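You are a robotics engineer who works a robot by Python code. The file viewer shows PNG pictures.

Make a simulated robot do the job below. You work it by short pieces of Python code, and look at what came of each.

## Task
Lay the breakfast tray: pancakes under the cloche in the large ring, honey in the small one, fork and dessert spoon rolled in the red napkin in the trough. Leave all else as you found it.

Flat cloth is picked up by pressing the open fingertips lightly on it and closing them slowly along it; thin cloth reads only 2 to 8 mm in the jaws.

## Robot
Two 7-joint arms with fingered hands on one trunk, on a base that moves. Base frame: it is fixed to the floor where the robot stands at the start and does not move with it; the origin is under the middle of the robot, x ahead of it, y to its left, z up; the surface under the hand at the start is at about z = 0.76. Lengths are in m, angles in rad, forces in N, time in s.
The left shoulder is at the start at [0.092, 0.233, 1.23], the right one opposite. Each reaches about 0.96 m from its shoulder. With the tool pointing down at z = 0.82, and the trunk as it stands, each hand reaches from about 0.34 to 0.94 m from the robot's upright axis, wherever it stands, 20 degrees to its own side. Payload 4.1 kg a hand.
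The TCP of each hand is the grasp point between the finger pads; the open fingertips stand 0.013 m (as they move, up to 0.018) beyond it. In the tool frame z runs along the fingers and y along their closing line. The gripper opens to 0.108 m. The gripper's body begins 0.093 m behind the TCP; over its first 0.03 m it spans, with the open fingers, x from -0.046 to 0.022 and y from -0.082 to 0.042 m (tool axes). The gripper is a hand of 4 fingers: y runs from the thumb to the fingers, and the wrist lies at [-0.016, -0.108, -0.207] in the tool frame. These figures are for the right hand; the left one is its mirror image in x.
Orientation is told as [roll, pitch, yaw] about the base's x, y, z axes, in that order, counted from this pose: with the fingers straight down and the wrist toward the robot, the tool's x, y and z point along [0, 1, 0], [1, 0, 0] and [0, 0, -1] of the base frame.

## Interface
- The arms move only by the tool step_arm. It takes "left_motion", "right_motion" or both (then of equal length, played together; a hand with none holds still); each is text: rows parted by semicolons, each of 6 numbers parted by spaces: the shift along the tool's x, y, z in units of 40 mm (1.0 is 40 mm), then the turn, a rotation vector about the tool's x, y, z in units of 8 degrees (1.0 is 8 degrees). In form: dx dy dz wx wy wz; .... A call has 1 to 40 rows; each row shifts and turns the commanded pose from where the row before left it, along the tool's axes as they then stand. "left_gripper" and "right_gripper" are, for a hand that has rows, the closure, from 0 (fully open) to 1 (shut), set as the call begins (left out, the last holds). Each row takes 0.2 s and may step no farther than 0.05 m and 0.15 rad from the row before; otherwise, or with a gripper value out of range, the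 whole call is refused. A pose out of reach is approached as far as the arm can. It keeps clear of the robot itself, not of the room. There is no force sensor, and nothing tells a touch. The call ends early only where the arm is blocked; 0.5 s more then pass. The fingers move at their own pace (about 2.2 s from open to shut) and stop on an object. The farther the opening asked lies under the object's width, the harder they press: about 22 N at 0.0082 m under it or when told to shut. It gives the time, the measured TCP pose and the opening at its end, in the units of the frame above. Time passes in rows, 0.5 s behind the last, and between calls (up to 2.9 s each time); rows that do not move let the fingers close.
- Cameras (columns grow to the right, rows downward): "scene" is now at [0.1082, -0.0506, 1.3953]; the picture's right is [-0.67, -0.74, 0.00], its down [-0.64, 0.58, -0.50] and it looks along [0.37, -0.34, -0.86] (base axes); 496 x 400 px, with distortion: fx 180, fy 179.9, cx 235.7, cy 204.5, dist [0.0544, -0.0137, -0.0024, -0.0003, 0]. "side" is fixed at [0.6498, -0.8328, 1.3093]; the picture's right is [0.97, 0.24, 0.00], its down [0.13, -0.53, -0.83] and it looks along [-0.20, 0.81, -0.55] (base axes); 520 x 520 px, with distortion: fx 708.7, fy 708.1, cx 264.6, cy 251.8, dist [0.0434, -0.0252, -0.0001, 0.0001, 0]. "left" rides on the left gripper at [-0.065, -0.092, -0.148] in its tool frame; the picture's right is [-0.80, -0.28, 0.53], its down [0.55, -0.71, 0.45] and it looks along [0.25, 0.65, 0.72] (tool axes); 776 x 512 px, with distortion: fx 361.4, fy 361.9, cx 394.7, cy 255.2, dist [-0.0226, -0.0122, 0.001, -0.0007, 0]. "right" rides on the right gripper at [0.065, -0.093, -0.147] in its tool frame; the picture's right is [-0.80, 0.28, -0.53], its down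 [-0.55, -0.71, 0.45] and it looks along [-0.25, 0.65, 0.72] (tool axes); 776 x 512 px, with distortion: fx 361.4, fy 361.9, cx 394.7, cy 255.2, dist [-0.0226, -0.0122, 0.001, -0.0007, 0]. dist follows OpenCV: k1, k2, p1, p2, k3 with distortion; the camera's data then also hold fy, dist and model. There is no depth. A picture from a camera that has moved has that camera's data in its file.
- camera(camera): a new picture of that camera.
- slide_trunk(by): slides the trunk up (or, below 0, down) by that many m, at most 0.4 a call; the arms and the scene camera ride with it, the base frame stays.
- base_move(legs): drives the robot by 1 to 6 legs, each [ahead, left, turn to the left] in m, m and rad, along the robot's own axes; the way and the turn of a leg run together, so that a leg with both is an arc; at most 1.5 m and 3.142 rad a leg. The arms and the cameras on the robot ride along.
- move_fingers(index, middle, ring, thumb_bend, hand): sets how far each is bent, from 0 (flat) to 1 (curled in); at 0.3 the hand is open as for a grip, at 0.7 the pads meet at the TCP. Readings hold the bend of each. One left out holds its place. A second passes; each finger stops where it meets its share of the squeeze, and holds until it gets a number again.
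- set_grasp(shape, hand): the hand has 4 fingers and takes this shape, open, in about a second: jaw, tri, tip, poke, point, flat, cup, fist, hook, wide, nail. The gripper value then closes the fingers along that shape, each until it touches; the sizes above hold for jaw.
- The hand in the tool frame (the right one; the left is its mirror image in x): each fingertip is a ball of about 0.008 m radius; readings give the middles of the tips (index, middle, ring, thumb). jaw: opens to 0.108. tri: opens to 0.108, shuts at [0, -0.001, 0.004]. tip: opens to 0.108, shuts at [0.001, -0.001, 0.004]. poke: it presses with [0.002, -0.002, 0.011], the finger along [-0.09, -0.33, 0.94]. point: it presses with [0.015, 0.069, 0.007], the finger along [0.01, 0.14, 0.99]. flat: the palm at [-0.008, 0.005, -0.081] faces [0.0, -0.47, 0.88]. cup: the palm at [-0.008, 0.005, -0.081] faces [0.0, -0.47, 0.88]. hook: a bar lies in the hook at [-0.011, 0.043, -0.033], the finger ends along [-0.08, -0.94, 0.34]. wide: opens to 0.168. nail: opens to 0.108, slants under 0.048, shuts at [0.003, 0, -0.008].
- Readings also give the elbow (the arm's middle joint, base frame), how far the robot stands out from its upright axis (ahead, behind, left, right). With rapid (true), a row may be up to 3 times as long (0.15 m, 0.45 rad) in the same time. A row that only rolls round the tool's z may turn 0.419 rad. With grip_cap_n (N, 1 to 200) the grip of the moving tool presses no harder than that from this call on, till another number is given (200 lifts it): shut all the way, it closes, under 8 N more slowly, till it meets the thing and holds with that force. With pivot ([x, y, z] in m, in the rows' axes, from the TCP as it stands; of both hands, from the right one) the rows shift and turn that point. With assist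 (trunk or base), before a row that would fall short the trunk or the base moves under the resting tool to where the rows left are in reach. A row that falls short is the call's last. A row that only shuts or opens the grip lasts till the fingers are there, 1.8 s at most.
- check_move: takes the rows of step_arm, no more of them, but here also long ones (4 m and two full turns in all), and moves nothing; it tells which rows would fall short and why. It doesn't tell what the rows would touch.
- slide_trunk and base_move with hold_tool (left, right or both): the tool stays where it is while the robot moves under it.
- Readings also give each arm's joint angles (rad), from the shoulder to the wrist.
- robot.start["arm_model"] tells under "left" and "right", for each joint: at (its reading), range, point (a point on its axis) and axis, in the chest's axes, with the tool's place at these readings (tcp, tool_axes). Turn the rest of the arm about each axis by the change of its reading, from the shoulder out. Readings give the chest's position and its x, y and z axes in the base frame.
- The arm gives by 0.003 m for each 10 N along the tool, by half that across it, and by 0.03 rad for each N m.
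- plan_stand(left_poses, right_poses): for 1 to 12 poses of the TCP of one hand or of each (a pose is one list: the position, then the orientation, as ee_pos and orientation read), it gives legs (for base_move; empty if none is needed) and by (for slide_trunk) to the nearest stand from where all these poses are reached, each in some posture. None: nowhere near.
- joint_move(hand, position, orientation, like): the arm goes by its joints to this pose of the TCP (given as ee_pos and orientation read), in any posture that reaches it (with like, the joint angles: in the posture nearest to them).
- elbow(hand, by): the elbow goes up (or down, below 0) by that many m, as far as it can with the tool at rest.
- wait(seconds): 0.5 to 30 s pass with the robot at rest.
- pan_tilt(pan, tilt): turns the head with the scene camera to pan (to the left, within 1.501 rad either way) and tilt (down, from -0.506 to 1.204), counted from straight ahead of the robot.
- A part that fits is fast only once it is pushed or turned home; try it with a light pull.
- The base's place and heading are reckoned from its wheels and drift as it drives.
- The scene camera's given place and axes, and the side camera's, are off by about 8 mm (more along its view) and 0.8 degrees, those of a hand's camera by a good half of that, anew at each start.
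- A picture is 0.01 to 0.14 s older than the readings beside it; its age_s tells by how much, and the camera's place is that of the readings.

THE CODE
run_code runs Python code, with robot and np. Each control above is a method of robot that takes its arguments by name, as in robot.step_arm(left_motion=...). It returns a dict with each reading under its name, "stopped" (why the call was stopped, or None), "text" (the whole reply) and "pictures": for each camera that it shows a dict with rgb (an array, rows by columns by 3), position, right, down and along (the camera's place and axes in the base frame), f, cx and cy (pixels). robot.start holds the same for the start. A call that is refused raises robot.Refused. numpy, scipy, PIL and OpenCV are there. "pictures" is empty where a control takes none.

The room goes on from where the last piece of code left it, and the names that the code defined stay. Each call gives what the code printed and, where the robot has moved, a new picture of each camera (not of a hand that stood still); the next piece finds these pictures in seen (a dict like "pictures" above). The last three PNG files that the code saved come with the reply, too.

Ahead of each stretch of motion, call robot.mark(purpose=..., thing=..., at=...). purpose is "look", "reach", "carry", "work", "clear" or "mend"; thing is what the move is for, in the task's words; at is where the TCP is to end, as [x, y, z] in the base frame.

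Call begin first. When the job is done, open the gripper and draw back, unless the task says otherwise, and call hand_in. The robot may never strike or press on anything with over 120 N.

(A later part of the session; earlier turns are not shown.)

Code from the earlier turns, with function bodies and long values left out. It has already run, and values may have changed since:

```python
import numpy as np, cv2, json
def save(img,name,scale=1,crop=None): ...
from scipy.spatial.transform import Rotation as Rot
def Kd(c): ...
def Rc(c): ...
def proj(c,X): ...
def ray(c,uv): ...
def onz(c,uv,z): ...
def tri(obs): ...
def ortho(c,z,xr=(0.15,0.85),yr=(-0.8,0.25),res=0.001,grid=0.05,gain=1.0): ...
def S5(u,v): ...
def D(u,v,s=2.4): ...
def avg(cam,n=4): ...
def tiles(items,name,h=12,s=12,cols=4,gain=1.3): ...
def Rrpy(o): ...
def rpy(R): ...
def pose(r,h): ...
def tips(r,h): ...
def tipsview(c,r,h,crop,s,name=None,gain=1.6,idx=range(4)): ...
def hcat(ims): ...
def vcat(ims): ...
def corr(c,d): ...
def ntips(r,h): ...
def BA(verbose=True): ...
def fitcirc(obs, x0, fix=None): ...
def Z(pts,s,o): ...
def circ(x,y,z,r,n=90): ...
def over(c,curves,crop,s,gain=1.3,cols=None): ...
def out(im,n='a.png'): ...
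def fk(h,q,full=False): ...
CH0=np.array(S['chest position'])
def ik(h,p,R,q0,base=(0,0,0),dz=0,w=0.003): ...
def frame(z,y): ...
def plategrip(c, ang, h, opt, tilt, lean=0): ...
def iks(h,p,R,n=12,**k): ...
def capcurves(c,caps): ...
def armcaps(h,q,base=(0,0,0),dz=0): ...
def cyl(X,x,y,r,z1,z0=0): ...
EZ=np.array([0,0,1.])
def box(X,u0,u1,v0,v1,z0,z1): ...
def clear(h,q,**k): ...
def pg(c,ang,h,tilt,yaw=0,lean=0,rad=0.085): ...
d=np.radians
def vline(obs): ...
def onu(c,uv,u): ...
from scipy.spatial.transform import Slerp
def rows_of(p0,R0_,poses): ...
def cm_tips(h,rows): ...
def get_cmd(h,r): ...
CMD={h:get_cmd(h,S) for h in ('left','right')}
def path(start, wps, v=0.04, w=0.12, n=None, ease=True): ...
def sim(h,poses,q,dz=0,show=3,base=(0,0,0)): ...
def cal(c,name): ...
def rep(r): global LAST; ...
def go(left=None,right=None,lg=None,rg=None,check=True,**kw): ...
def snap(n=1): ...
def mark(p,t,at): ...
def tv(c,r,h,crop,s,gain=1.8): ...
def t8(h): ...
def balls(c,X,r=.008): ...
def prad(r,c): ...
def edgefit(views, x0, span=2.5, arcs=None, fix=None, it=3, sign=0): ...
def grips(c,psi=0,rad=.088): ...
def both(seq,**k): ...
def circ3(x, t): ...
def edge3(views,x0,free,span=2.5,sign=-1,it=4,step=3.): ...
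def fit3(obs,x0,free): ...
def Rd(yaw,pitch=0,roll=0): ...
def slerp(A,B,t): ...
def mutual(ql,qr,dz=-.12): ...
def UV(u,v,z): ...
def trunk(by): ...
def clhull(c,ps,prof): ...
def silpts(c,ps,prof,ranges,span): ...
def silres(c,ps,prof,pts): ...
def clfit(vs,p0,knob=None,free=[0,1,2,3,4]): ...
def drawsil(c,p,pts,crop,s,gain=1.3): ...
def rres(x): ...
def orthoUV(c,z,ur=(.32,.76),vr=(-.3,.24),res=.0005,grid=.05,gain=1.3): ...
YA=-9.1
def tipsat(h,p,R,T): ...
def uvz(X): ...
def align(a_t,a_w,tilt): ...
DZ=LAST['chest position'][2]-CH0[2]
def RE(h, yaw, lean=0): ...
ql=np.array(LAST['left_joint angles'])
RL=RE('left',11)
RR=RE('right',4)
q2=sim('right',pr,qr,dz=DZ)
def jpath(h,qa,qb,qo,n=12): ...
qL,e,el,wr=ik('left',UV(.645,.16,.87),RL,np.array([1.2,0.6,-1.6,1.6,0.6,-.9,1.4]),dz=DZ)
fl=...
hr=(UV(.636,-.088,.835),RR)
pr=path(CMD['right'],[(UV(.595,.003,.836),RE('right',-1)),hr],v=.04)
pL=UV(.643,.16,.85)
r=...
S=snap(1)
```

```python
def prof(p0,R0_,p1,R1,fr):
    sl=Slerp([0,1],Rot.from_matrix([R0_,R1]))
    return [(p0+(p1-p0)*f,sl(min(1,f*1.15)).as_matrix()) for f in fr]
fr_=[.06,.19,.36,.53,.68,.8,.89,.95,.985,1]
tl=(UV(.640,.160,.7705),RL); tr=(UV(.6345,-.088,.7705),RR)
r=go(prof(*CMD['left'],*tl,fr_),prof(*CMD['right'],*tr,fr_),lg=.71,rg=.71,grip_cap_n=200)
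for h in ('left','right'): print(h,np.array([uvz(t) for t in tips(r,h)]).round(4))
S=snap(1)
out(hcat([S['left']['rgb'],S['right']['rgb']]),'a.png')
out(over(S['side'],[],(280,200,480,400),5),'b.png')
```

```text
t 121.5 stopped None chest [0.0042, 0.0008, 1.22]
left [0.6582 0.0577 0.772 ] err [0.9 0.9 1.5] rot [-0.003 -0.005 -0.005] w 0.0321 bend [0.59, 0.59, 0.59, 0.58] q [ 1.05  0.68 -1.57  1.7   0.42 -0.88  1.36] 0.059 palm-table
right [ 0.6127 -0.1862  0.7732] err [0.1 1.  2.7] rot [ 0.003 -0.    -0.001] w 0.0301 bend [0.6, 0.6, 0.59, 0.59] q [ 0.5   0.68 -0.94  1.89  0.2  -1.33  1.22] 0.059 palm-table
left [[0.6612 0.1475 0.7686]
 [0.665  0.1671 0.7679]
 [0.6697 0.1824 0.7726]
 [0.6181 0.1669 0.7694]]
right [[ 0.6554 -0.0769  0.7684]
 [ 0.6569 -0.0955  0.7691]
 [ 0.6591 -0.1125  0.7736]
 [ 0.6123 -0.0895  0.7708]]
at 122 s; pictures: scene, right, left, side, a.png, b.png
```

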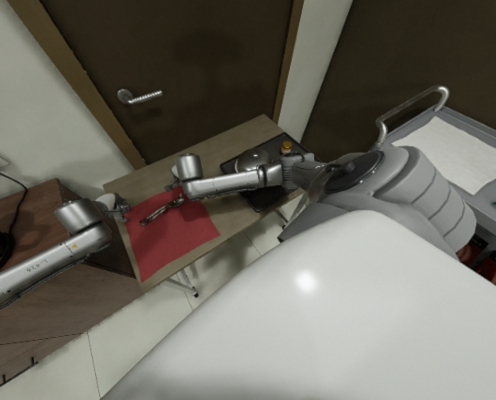

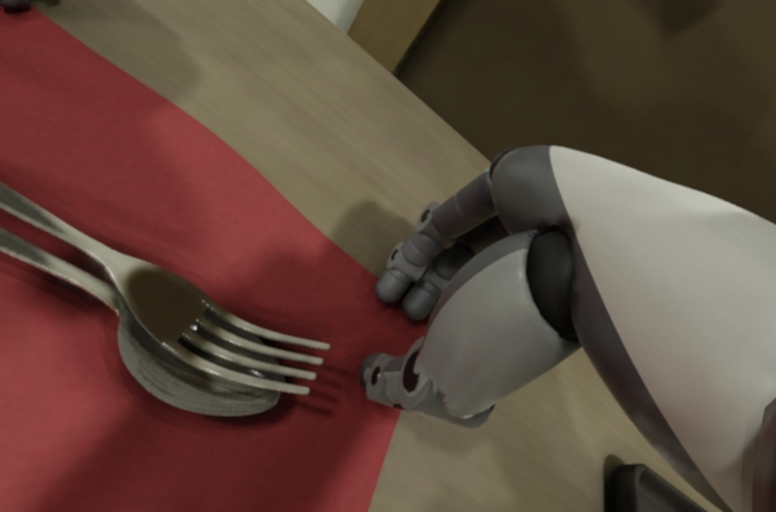

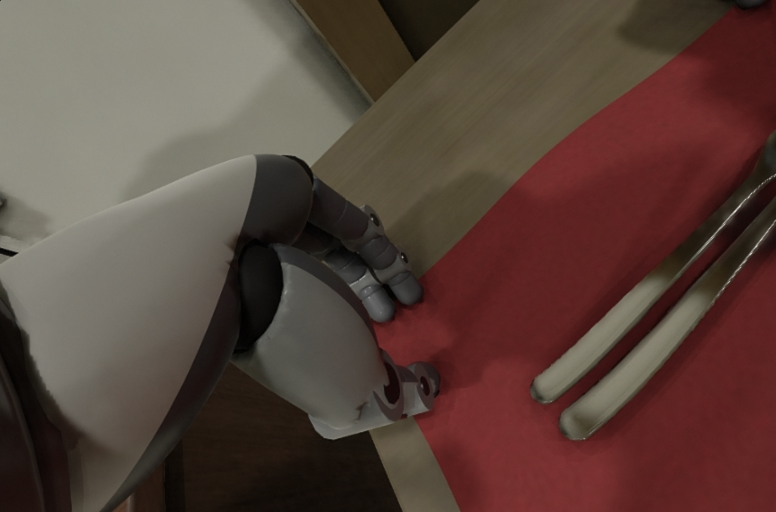

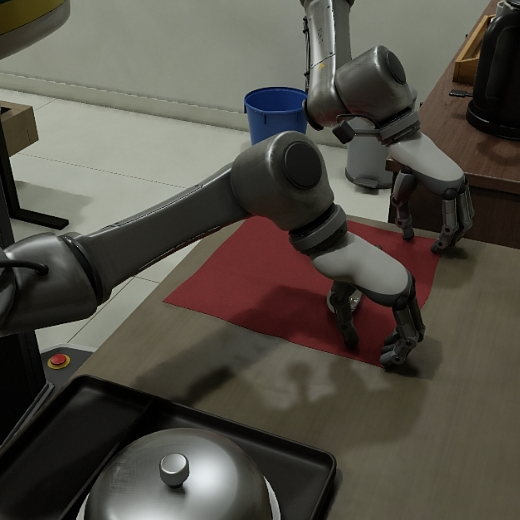

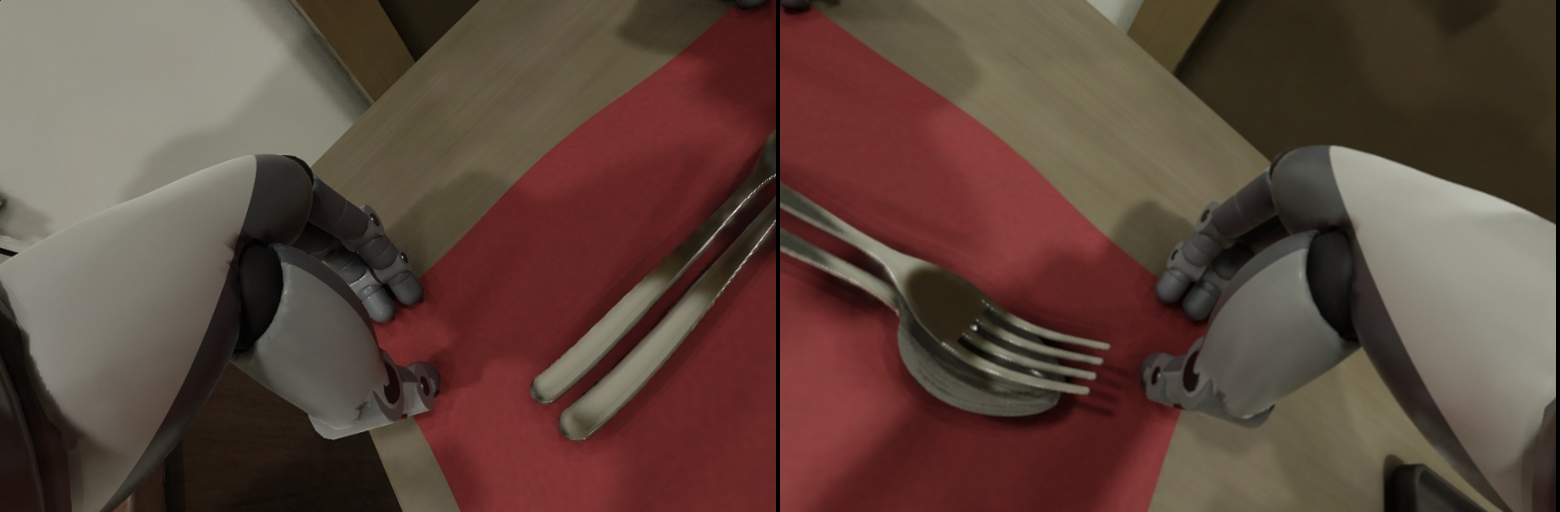

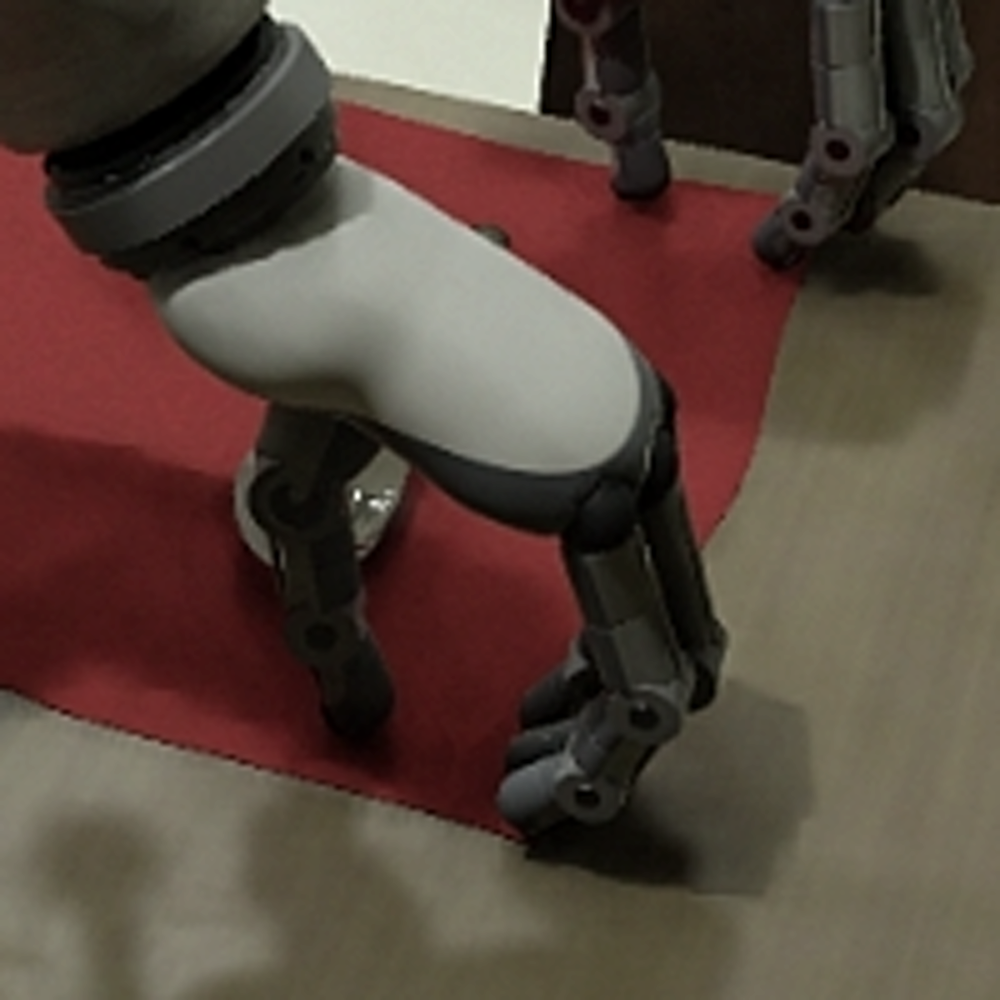

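```python
mark('work','red napkin, far edge',UV(.623,-.088,.7695))
def closing(h,shift,dz,fr):
    p,R=CMD[h]; return [(p+R[:,1]*shift*f+EZ*dz,R) for f in fr]
fr_=[.2,.4,.6,.8,.93,1,1,1,1]
r=go(closing('left',-.013,-.0015,fr_),closing('right',-.012,-.001,fr_),lg=1,rg=1,grip_cap_n=7)
for h in ('left','right'): print(h,np.array([uvz(t) for t in tips(r,h)]).round(4))
S=snap(1)
out(hcat([over(S['left'],[],(250,180,600,460),2.6),over(S['right'],[],(200,180,550,460),2.6)]),'a.png')
out(over(S['side'],[],(280,200,480,400),5),'b.png')
```

```text
t 123.8 stopped None chest [0.0034, -0.0001, 1.2206]
left [0.6453 0.0629 0.7755] err [0.3 1.7 6.5] rot [-0.002 -0.003  0.002] w 0.0001 bend [0.69, 0.71, 0.71, 0.7] q [ 1.03  0.7  -1.57  1.74  0.4  -0.91  1.38] 0.059 palm-table
right [ 0.6013 -0.1861  0.7722] err [0.7 0.1 2.7] rot [ 0.005 -0.001  0.001] w 0.0 bend [0.7, 0.71, 0.72, 0.7] q [ 0.48  0.68 -0.94  1.92  0.18 -1.35  1.23] 0.059 palm-table
left [[0.6285 0.1535 0.77  ]
 [0.6321 0.1722 0.77  ]
 [0.6336 0.1911 0.7745]
 [0.6181 0.1649 0.7718]]
right [[ 0.6268 -0.079   0.7679]
 [ 0.6284 -0.098   0.7669]
 [ 0.6263 -0.1157  0.7724]
 [ 0.6138 -0.0876  0.7676]]
at 124 s; pictures: scene, right, left, side, a.png, b.png
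```

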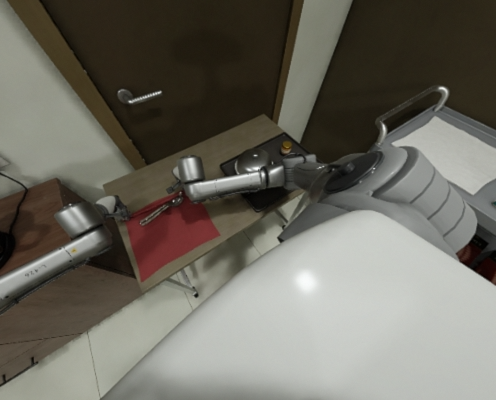

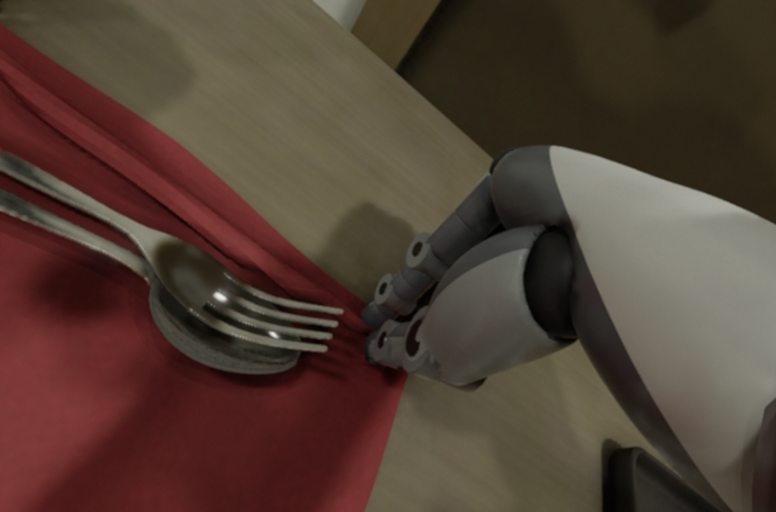

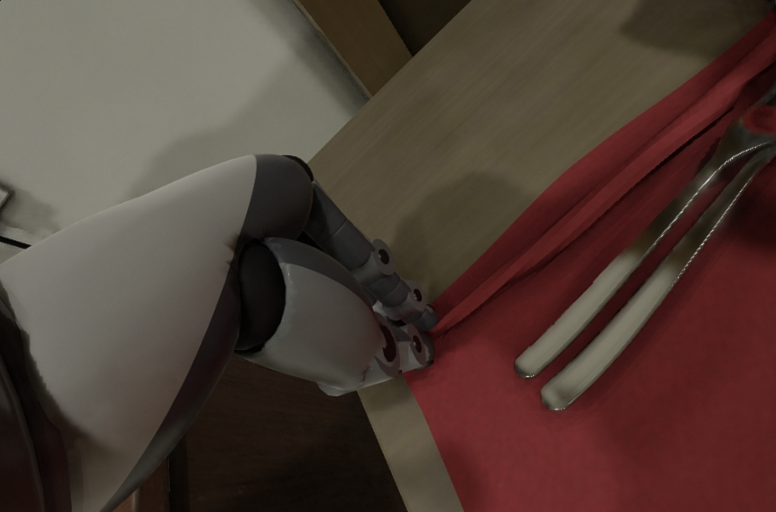

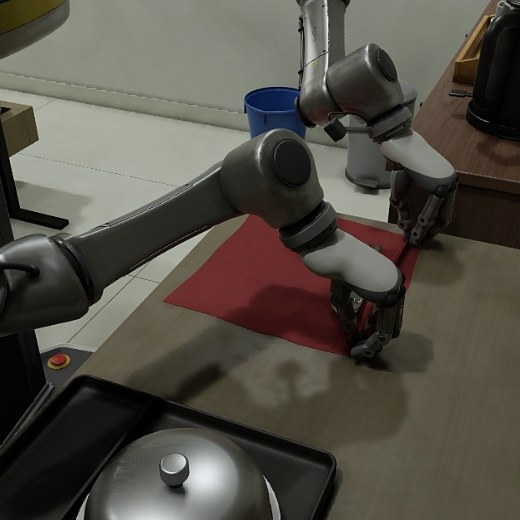

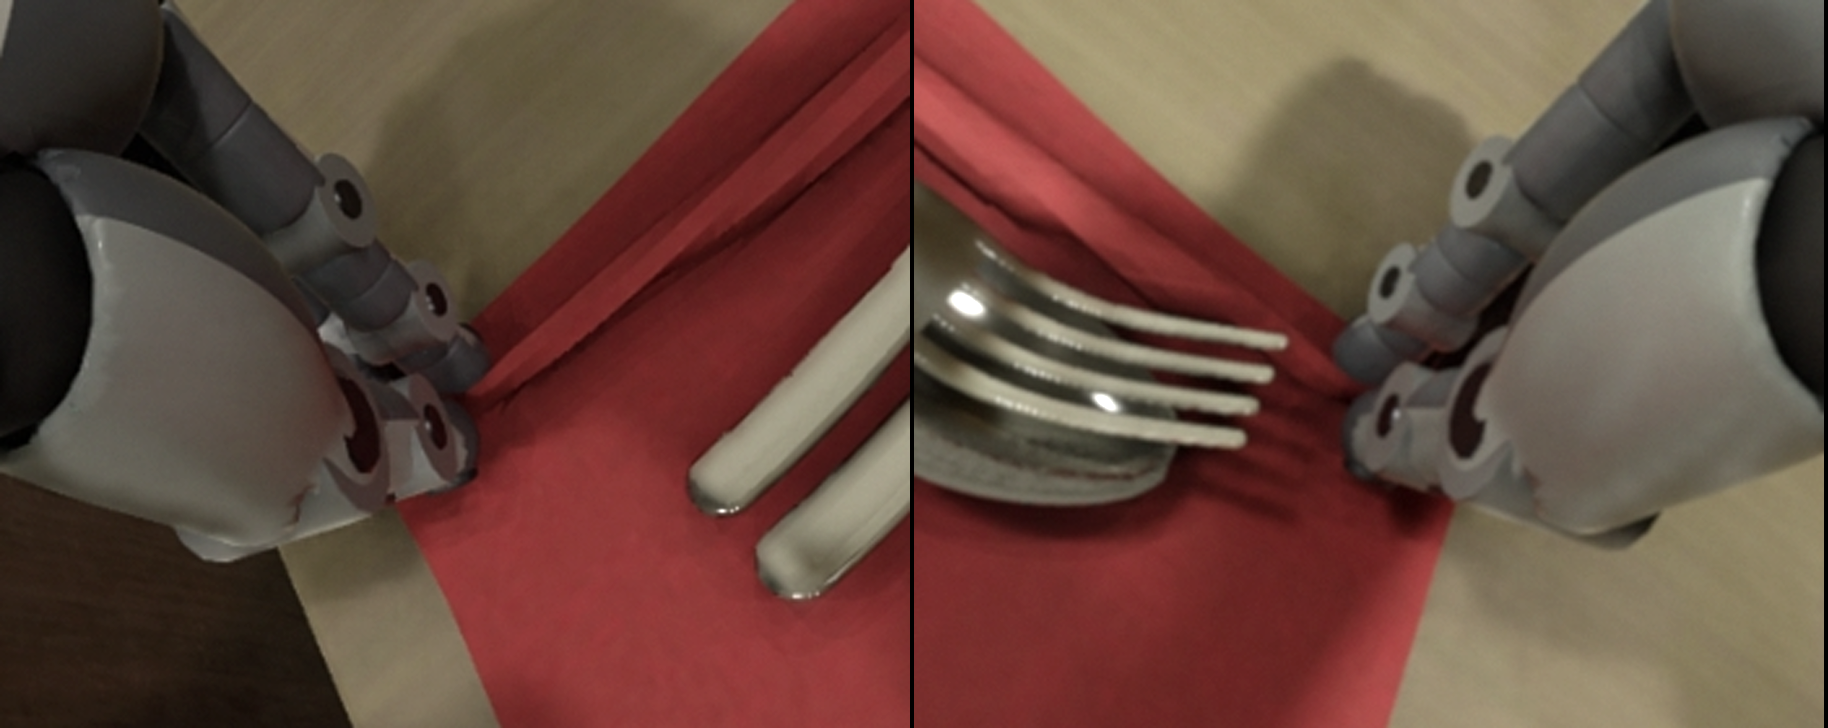

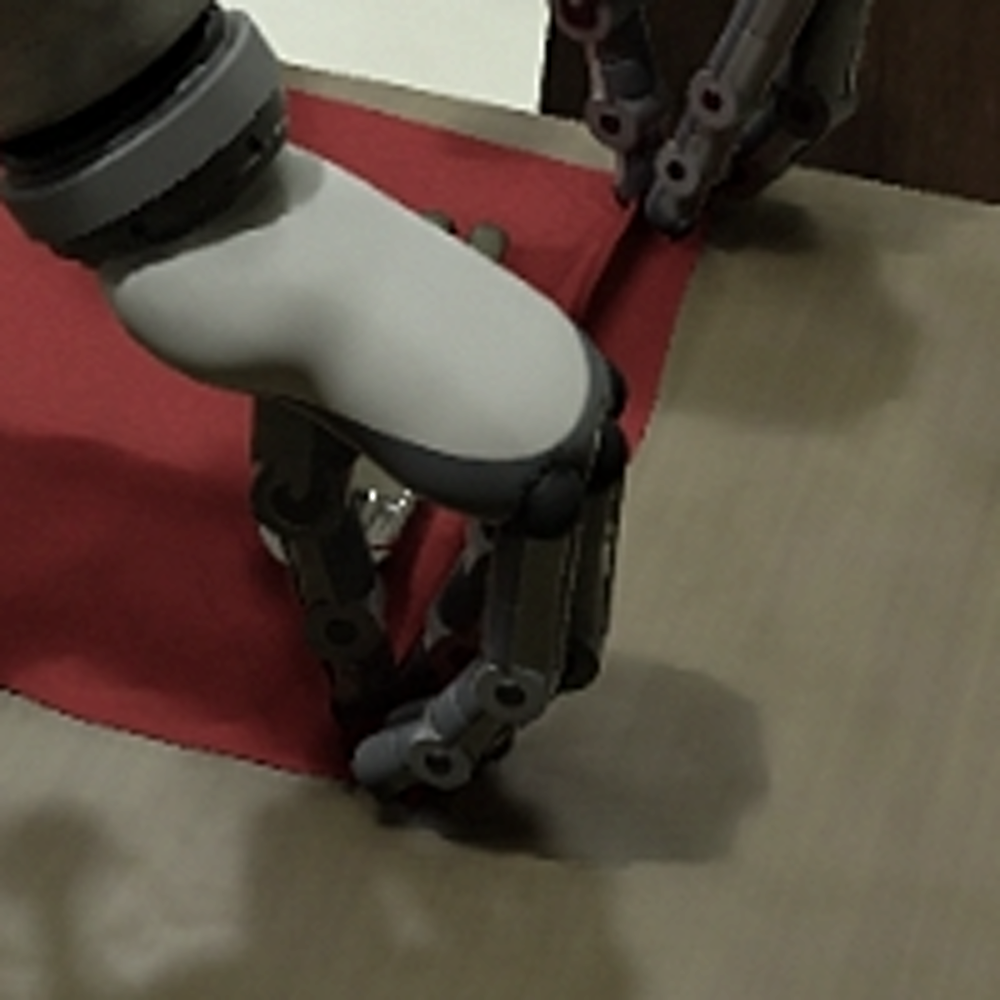

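```python
mark('work','red napkin, fold over the cutlery',UV(.56,-.088,.79))
print(uvz(CMD['left'][0]),uvz(CMD['right'][0]))
pl=path(CMD['left'],[(UV(.620,.161,.785),RE('left',11,-2)),(UV(.608,.161,.80),RE('left',11,-8))],n=5)
pr=path(CMD['right'],[(UV(.618,-.088,.785),RE('right',4,-2)),(UV(.608,-.088,.80),RE('right',4,-8))],n=5)
r=go(pl,pr)
S=snap(1)
out(hcat([over(S['left'],[],(250,100,776,512),1.8),over(S['right'],[],(0,100,526,512),1.8)]),'a.png')
out(over(S['side'],[],(280,180,480,380),5),'b.png')
```

```text
[0.6272 0.1625 0.769 ] [ 0.6225 -0.0888  0.7695]
t 125.6 stopped None chest [0.0051, -0.0003, 1.221]
left [0.6251 0.0627 0.7992] err [-0.7 -0.1 -0.8] rot [-0.002 -0.002  0.001] w 0.0001 bend [0.69, 0.71, 0.71, 0.7] q [ 0.97  0.75 -1.55  1.87  0.16 -1.    1.48] 0.087 palm-table
right [ 0.585  -0.1823  0.799 ] err [-1.4  0.8 -1. ] rot [-0.002  0.001  0.   ] w 0.0 bend [0.7, 0.71, 0.72, 0.7] q [ 0.43  0.71 -0.97  2.03 -0.01 -1.38  1.29] 0.087 palm-table
at 126 s; pictures: scene, right, left, side, a.png, b.png
```

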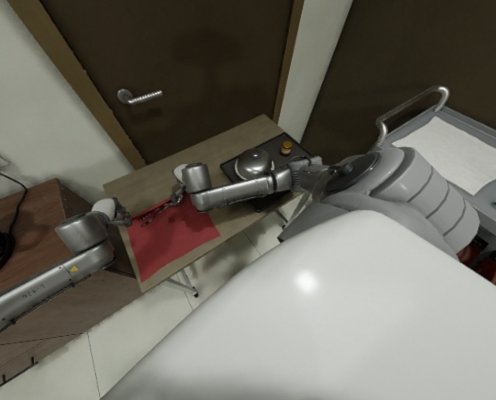

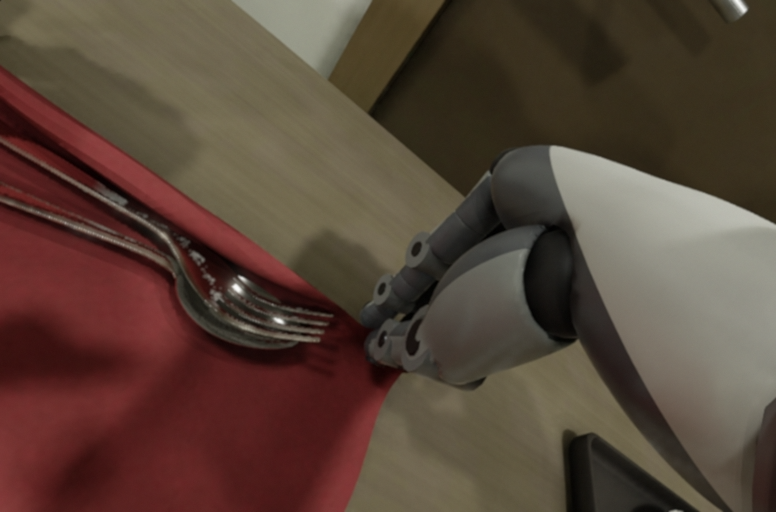

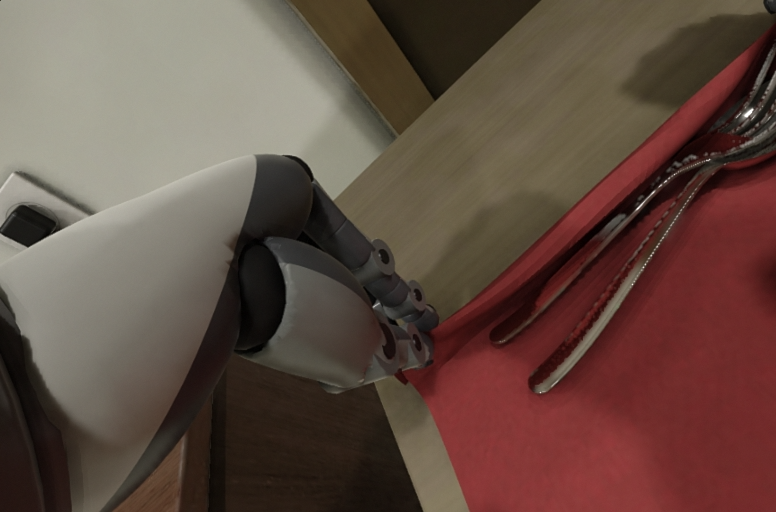

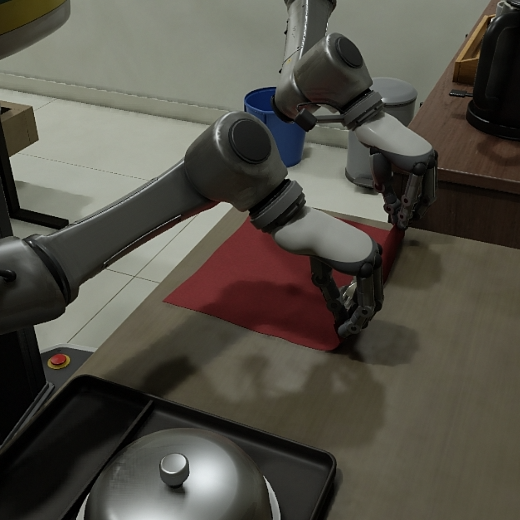

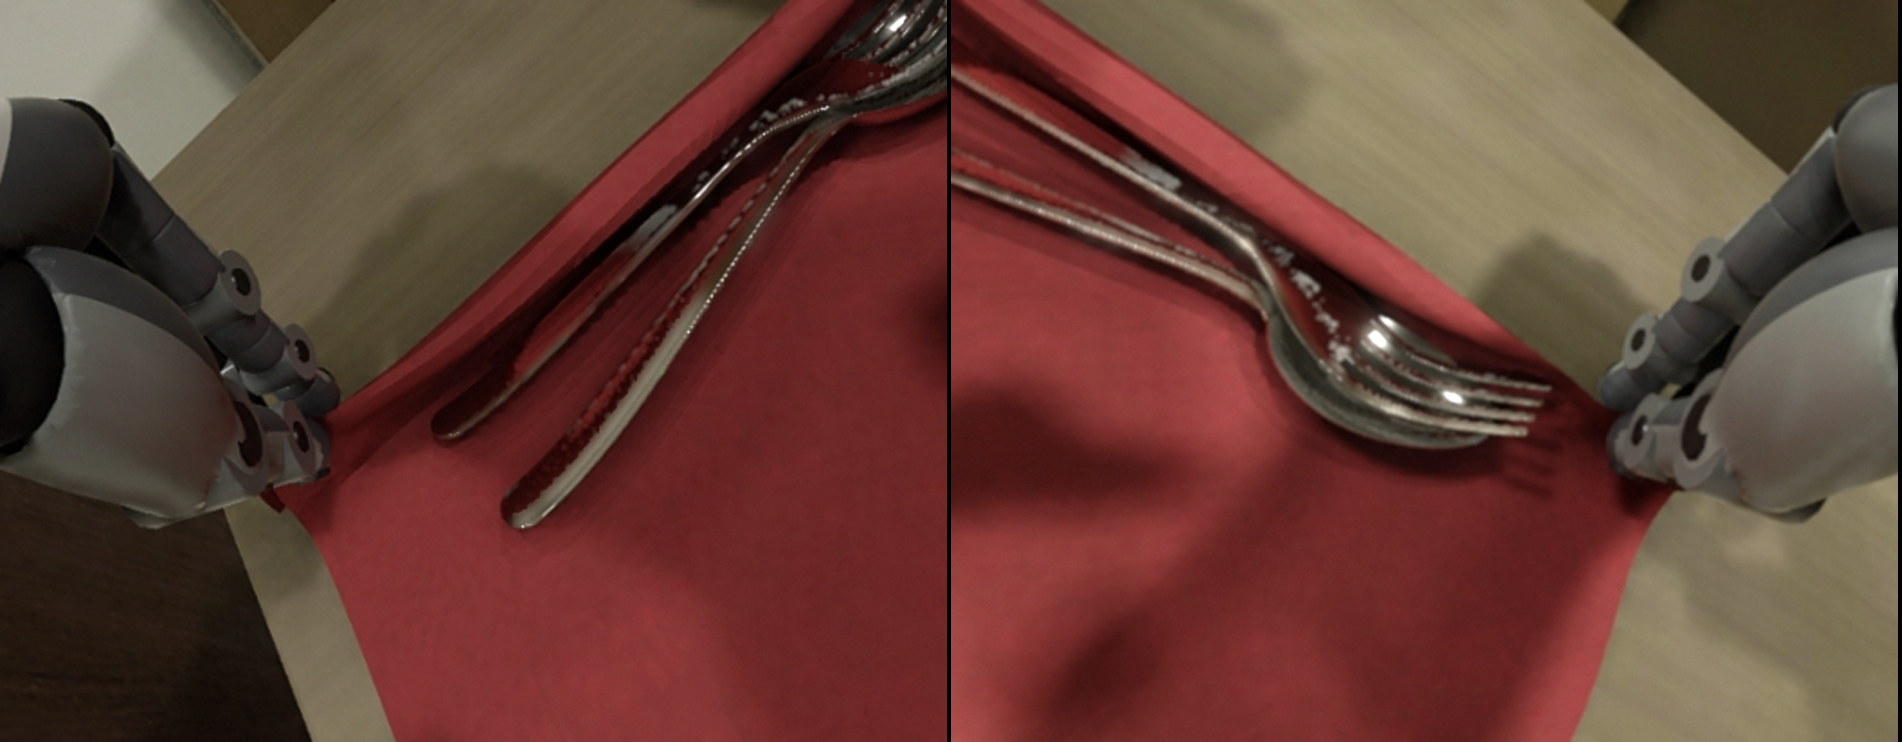

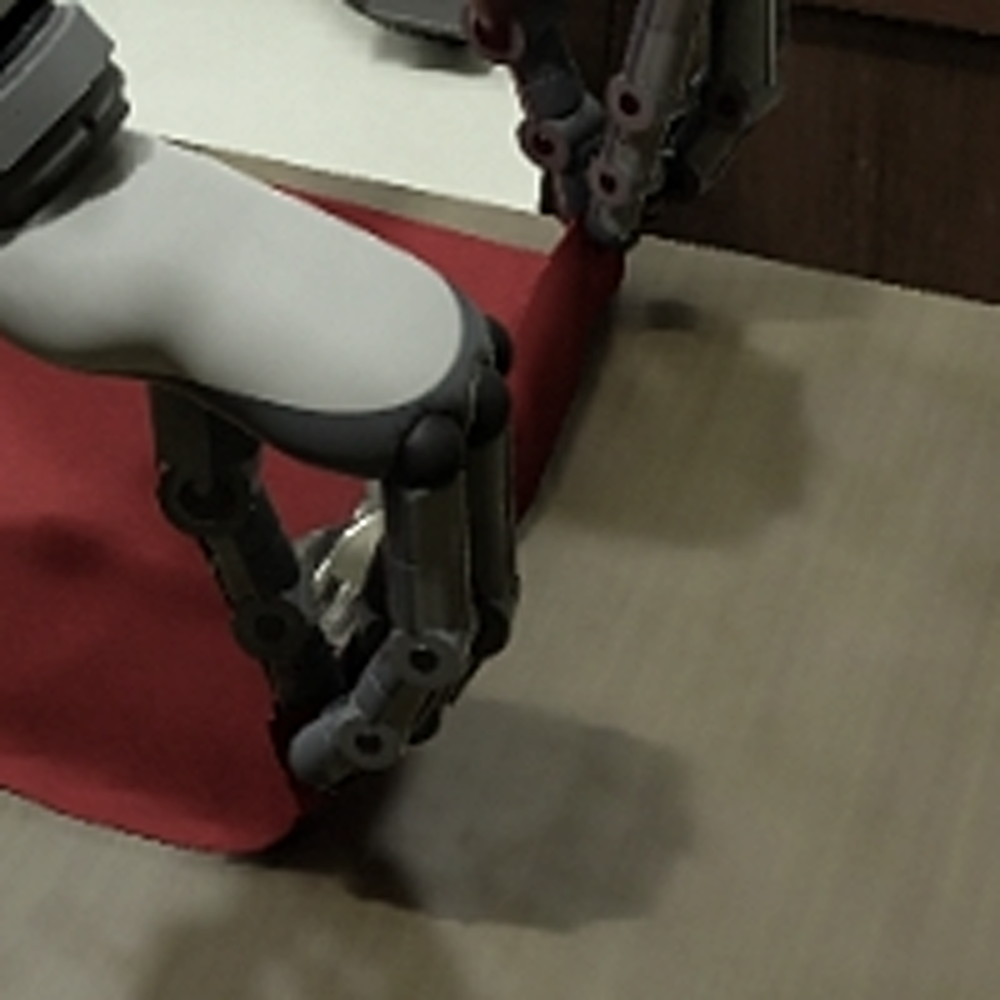

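```python
pl=path(CMD['left'],[(UV(.590,.160,.817),RE('left',11,-12)),(UV(.556,.159,.824),RE('left',11,-17))],n=8)
pr=path(CMD['right'],[(UV(.590,-.088,.817),RE('right',4,-12)),(UV(.556,-.088,.824),RE('right',4,-17))],n=8)
r=go(pl,pr)
S=snap(1)
out(hcat([over(S['left'],[],(250,100,776,512),1.8),over(S['right'],[],(0,100,526,512),1.8)]),'a.png')
out(over(S['side'],[],(240,180,440,380),5),'b.png')
```

```text
t 127.8 stopped None chest [0.0041, -0.0001, 1.2206]
left [0.5732 0.0697 0.8237] err [-0.9  0.6 -0.3] rot [ 0.001  0.001 -0.   ] w 0.0001 bend [0.69, 0.71, 0.71, 0.7] q [ 0.87  0.8  -1.56  2.06 -0.12 -1.14  1.56] 0.111 palm-table
right [ 0.5345 -0.1736  0.8234] err [-0.6  1.2 -0.6] rot [-0.002  0.002  0.   ] w 0.0 bend [0.7, 0.71, 0.72, 0.7] q [ 0.33  0.72 -1.04  2.18 -0.29 -1.45  1.35] 0.107 fore-tray
at 128 s; pictures: scene, right, left, side, a.png, b.png
```

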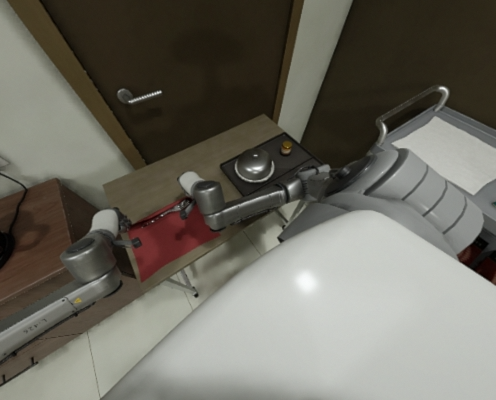

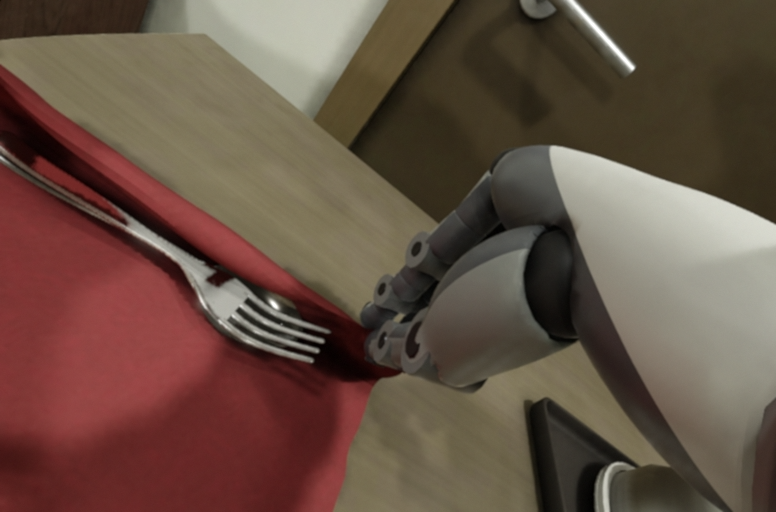

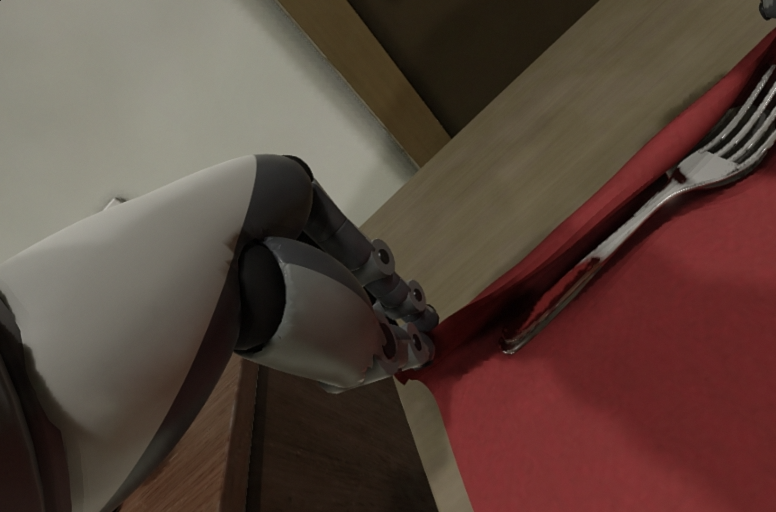

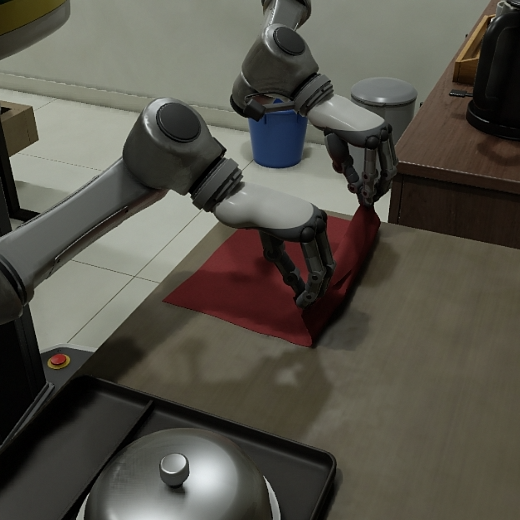

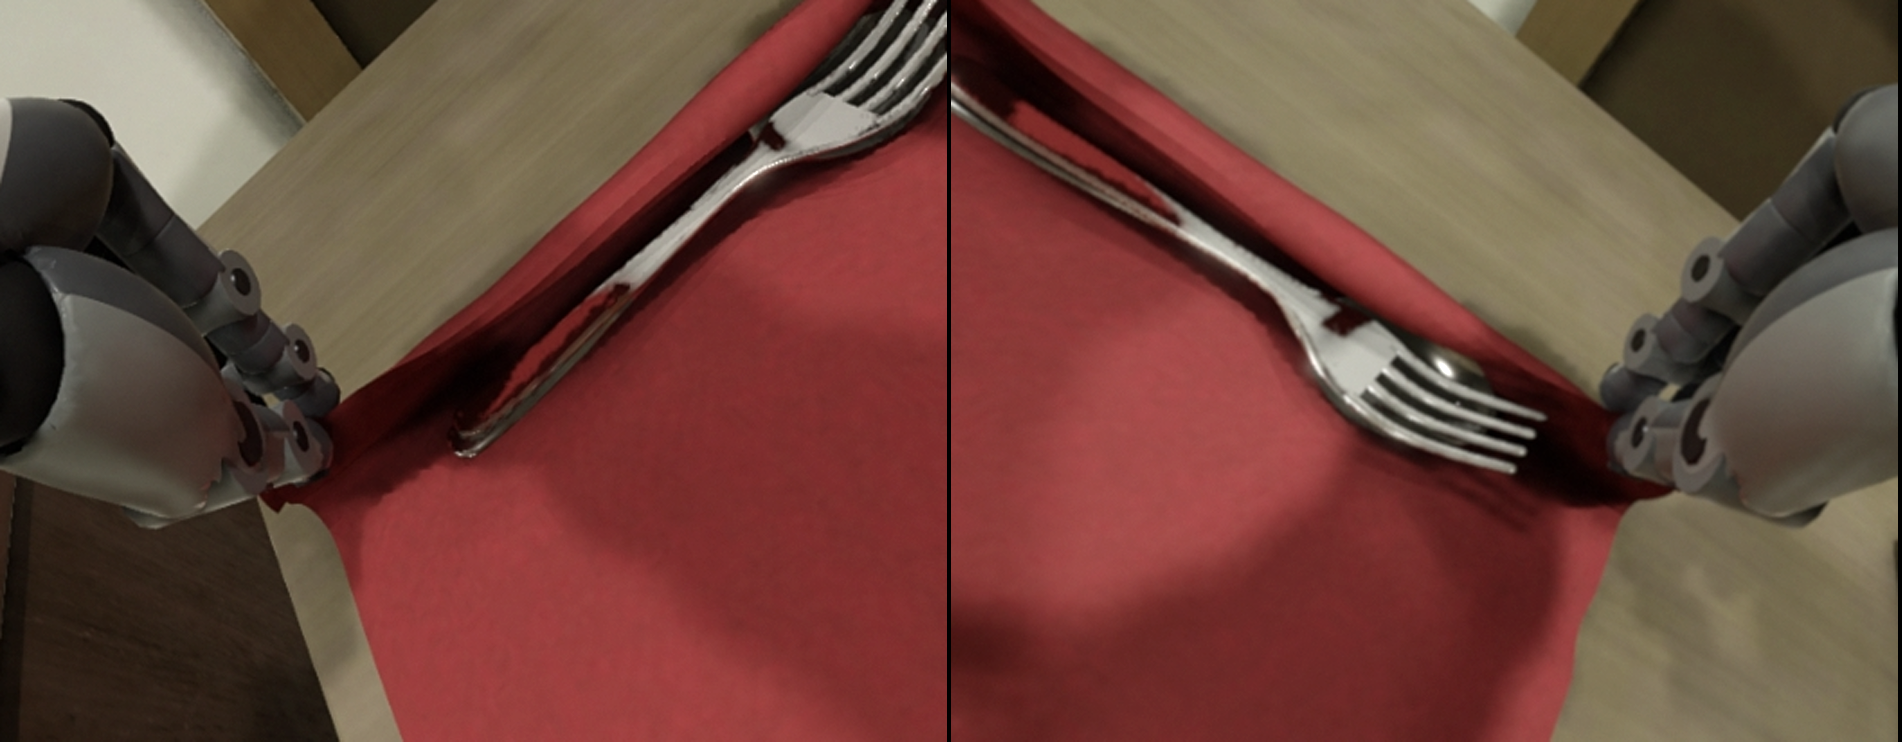

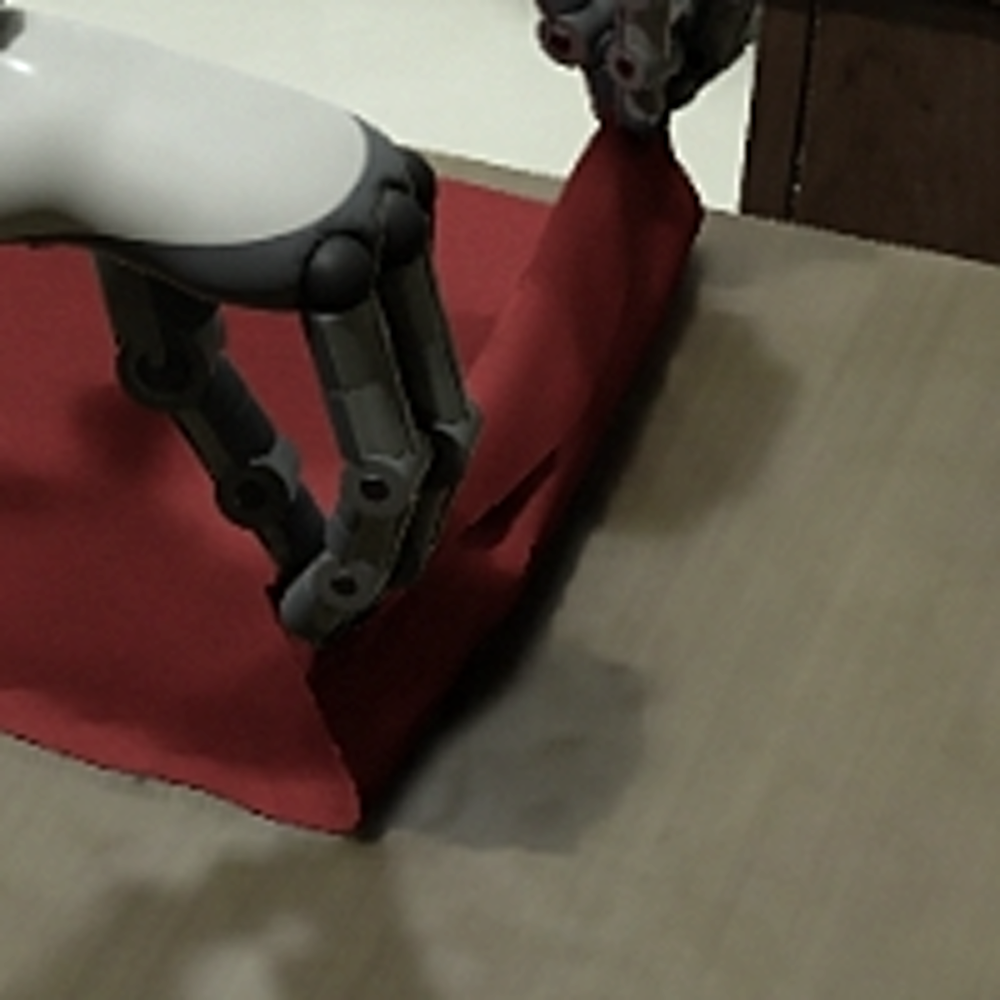

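```python
out(hcat([over(S['left'],[],(640,20,776,220),4.5),over(S['right'],[],(120,220,380,400),4.5)]),'a.png')
out(hcat([orthoUV(S['side'],.762,ur=(.32,.66),vr=(-.16,.24),res=.0006,grid=.02),orthoUV(S['left'],.77,ur=(.32,.66),vr=(-.16,.24),res=.0006,grid=.02),orthoUV(S['right'],.77,ur=(.32,.66),vr=(-.16,.2),res=.0006,grid=.02)]),'b.png')
out(over(S['scene'],[],(110,170,240,300),7),'c.png')
```

```text
at 128 s; pictures: a.png, b.png, c.png
```

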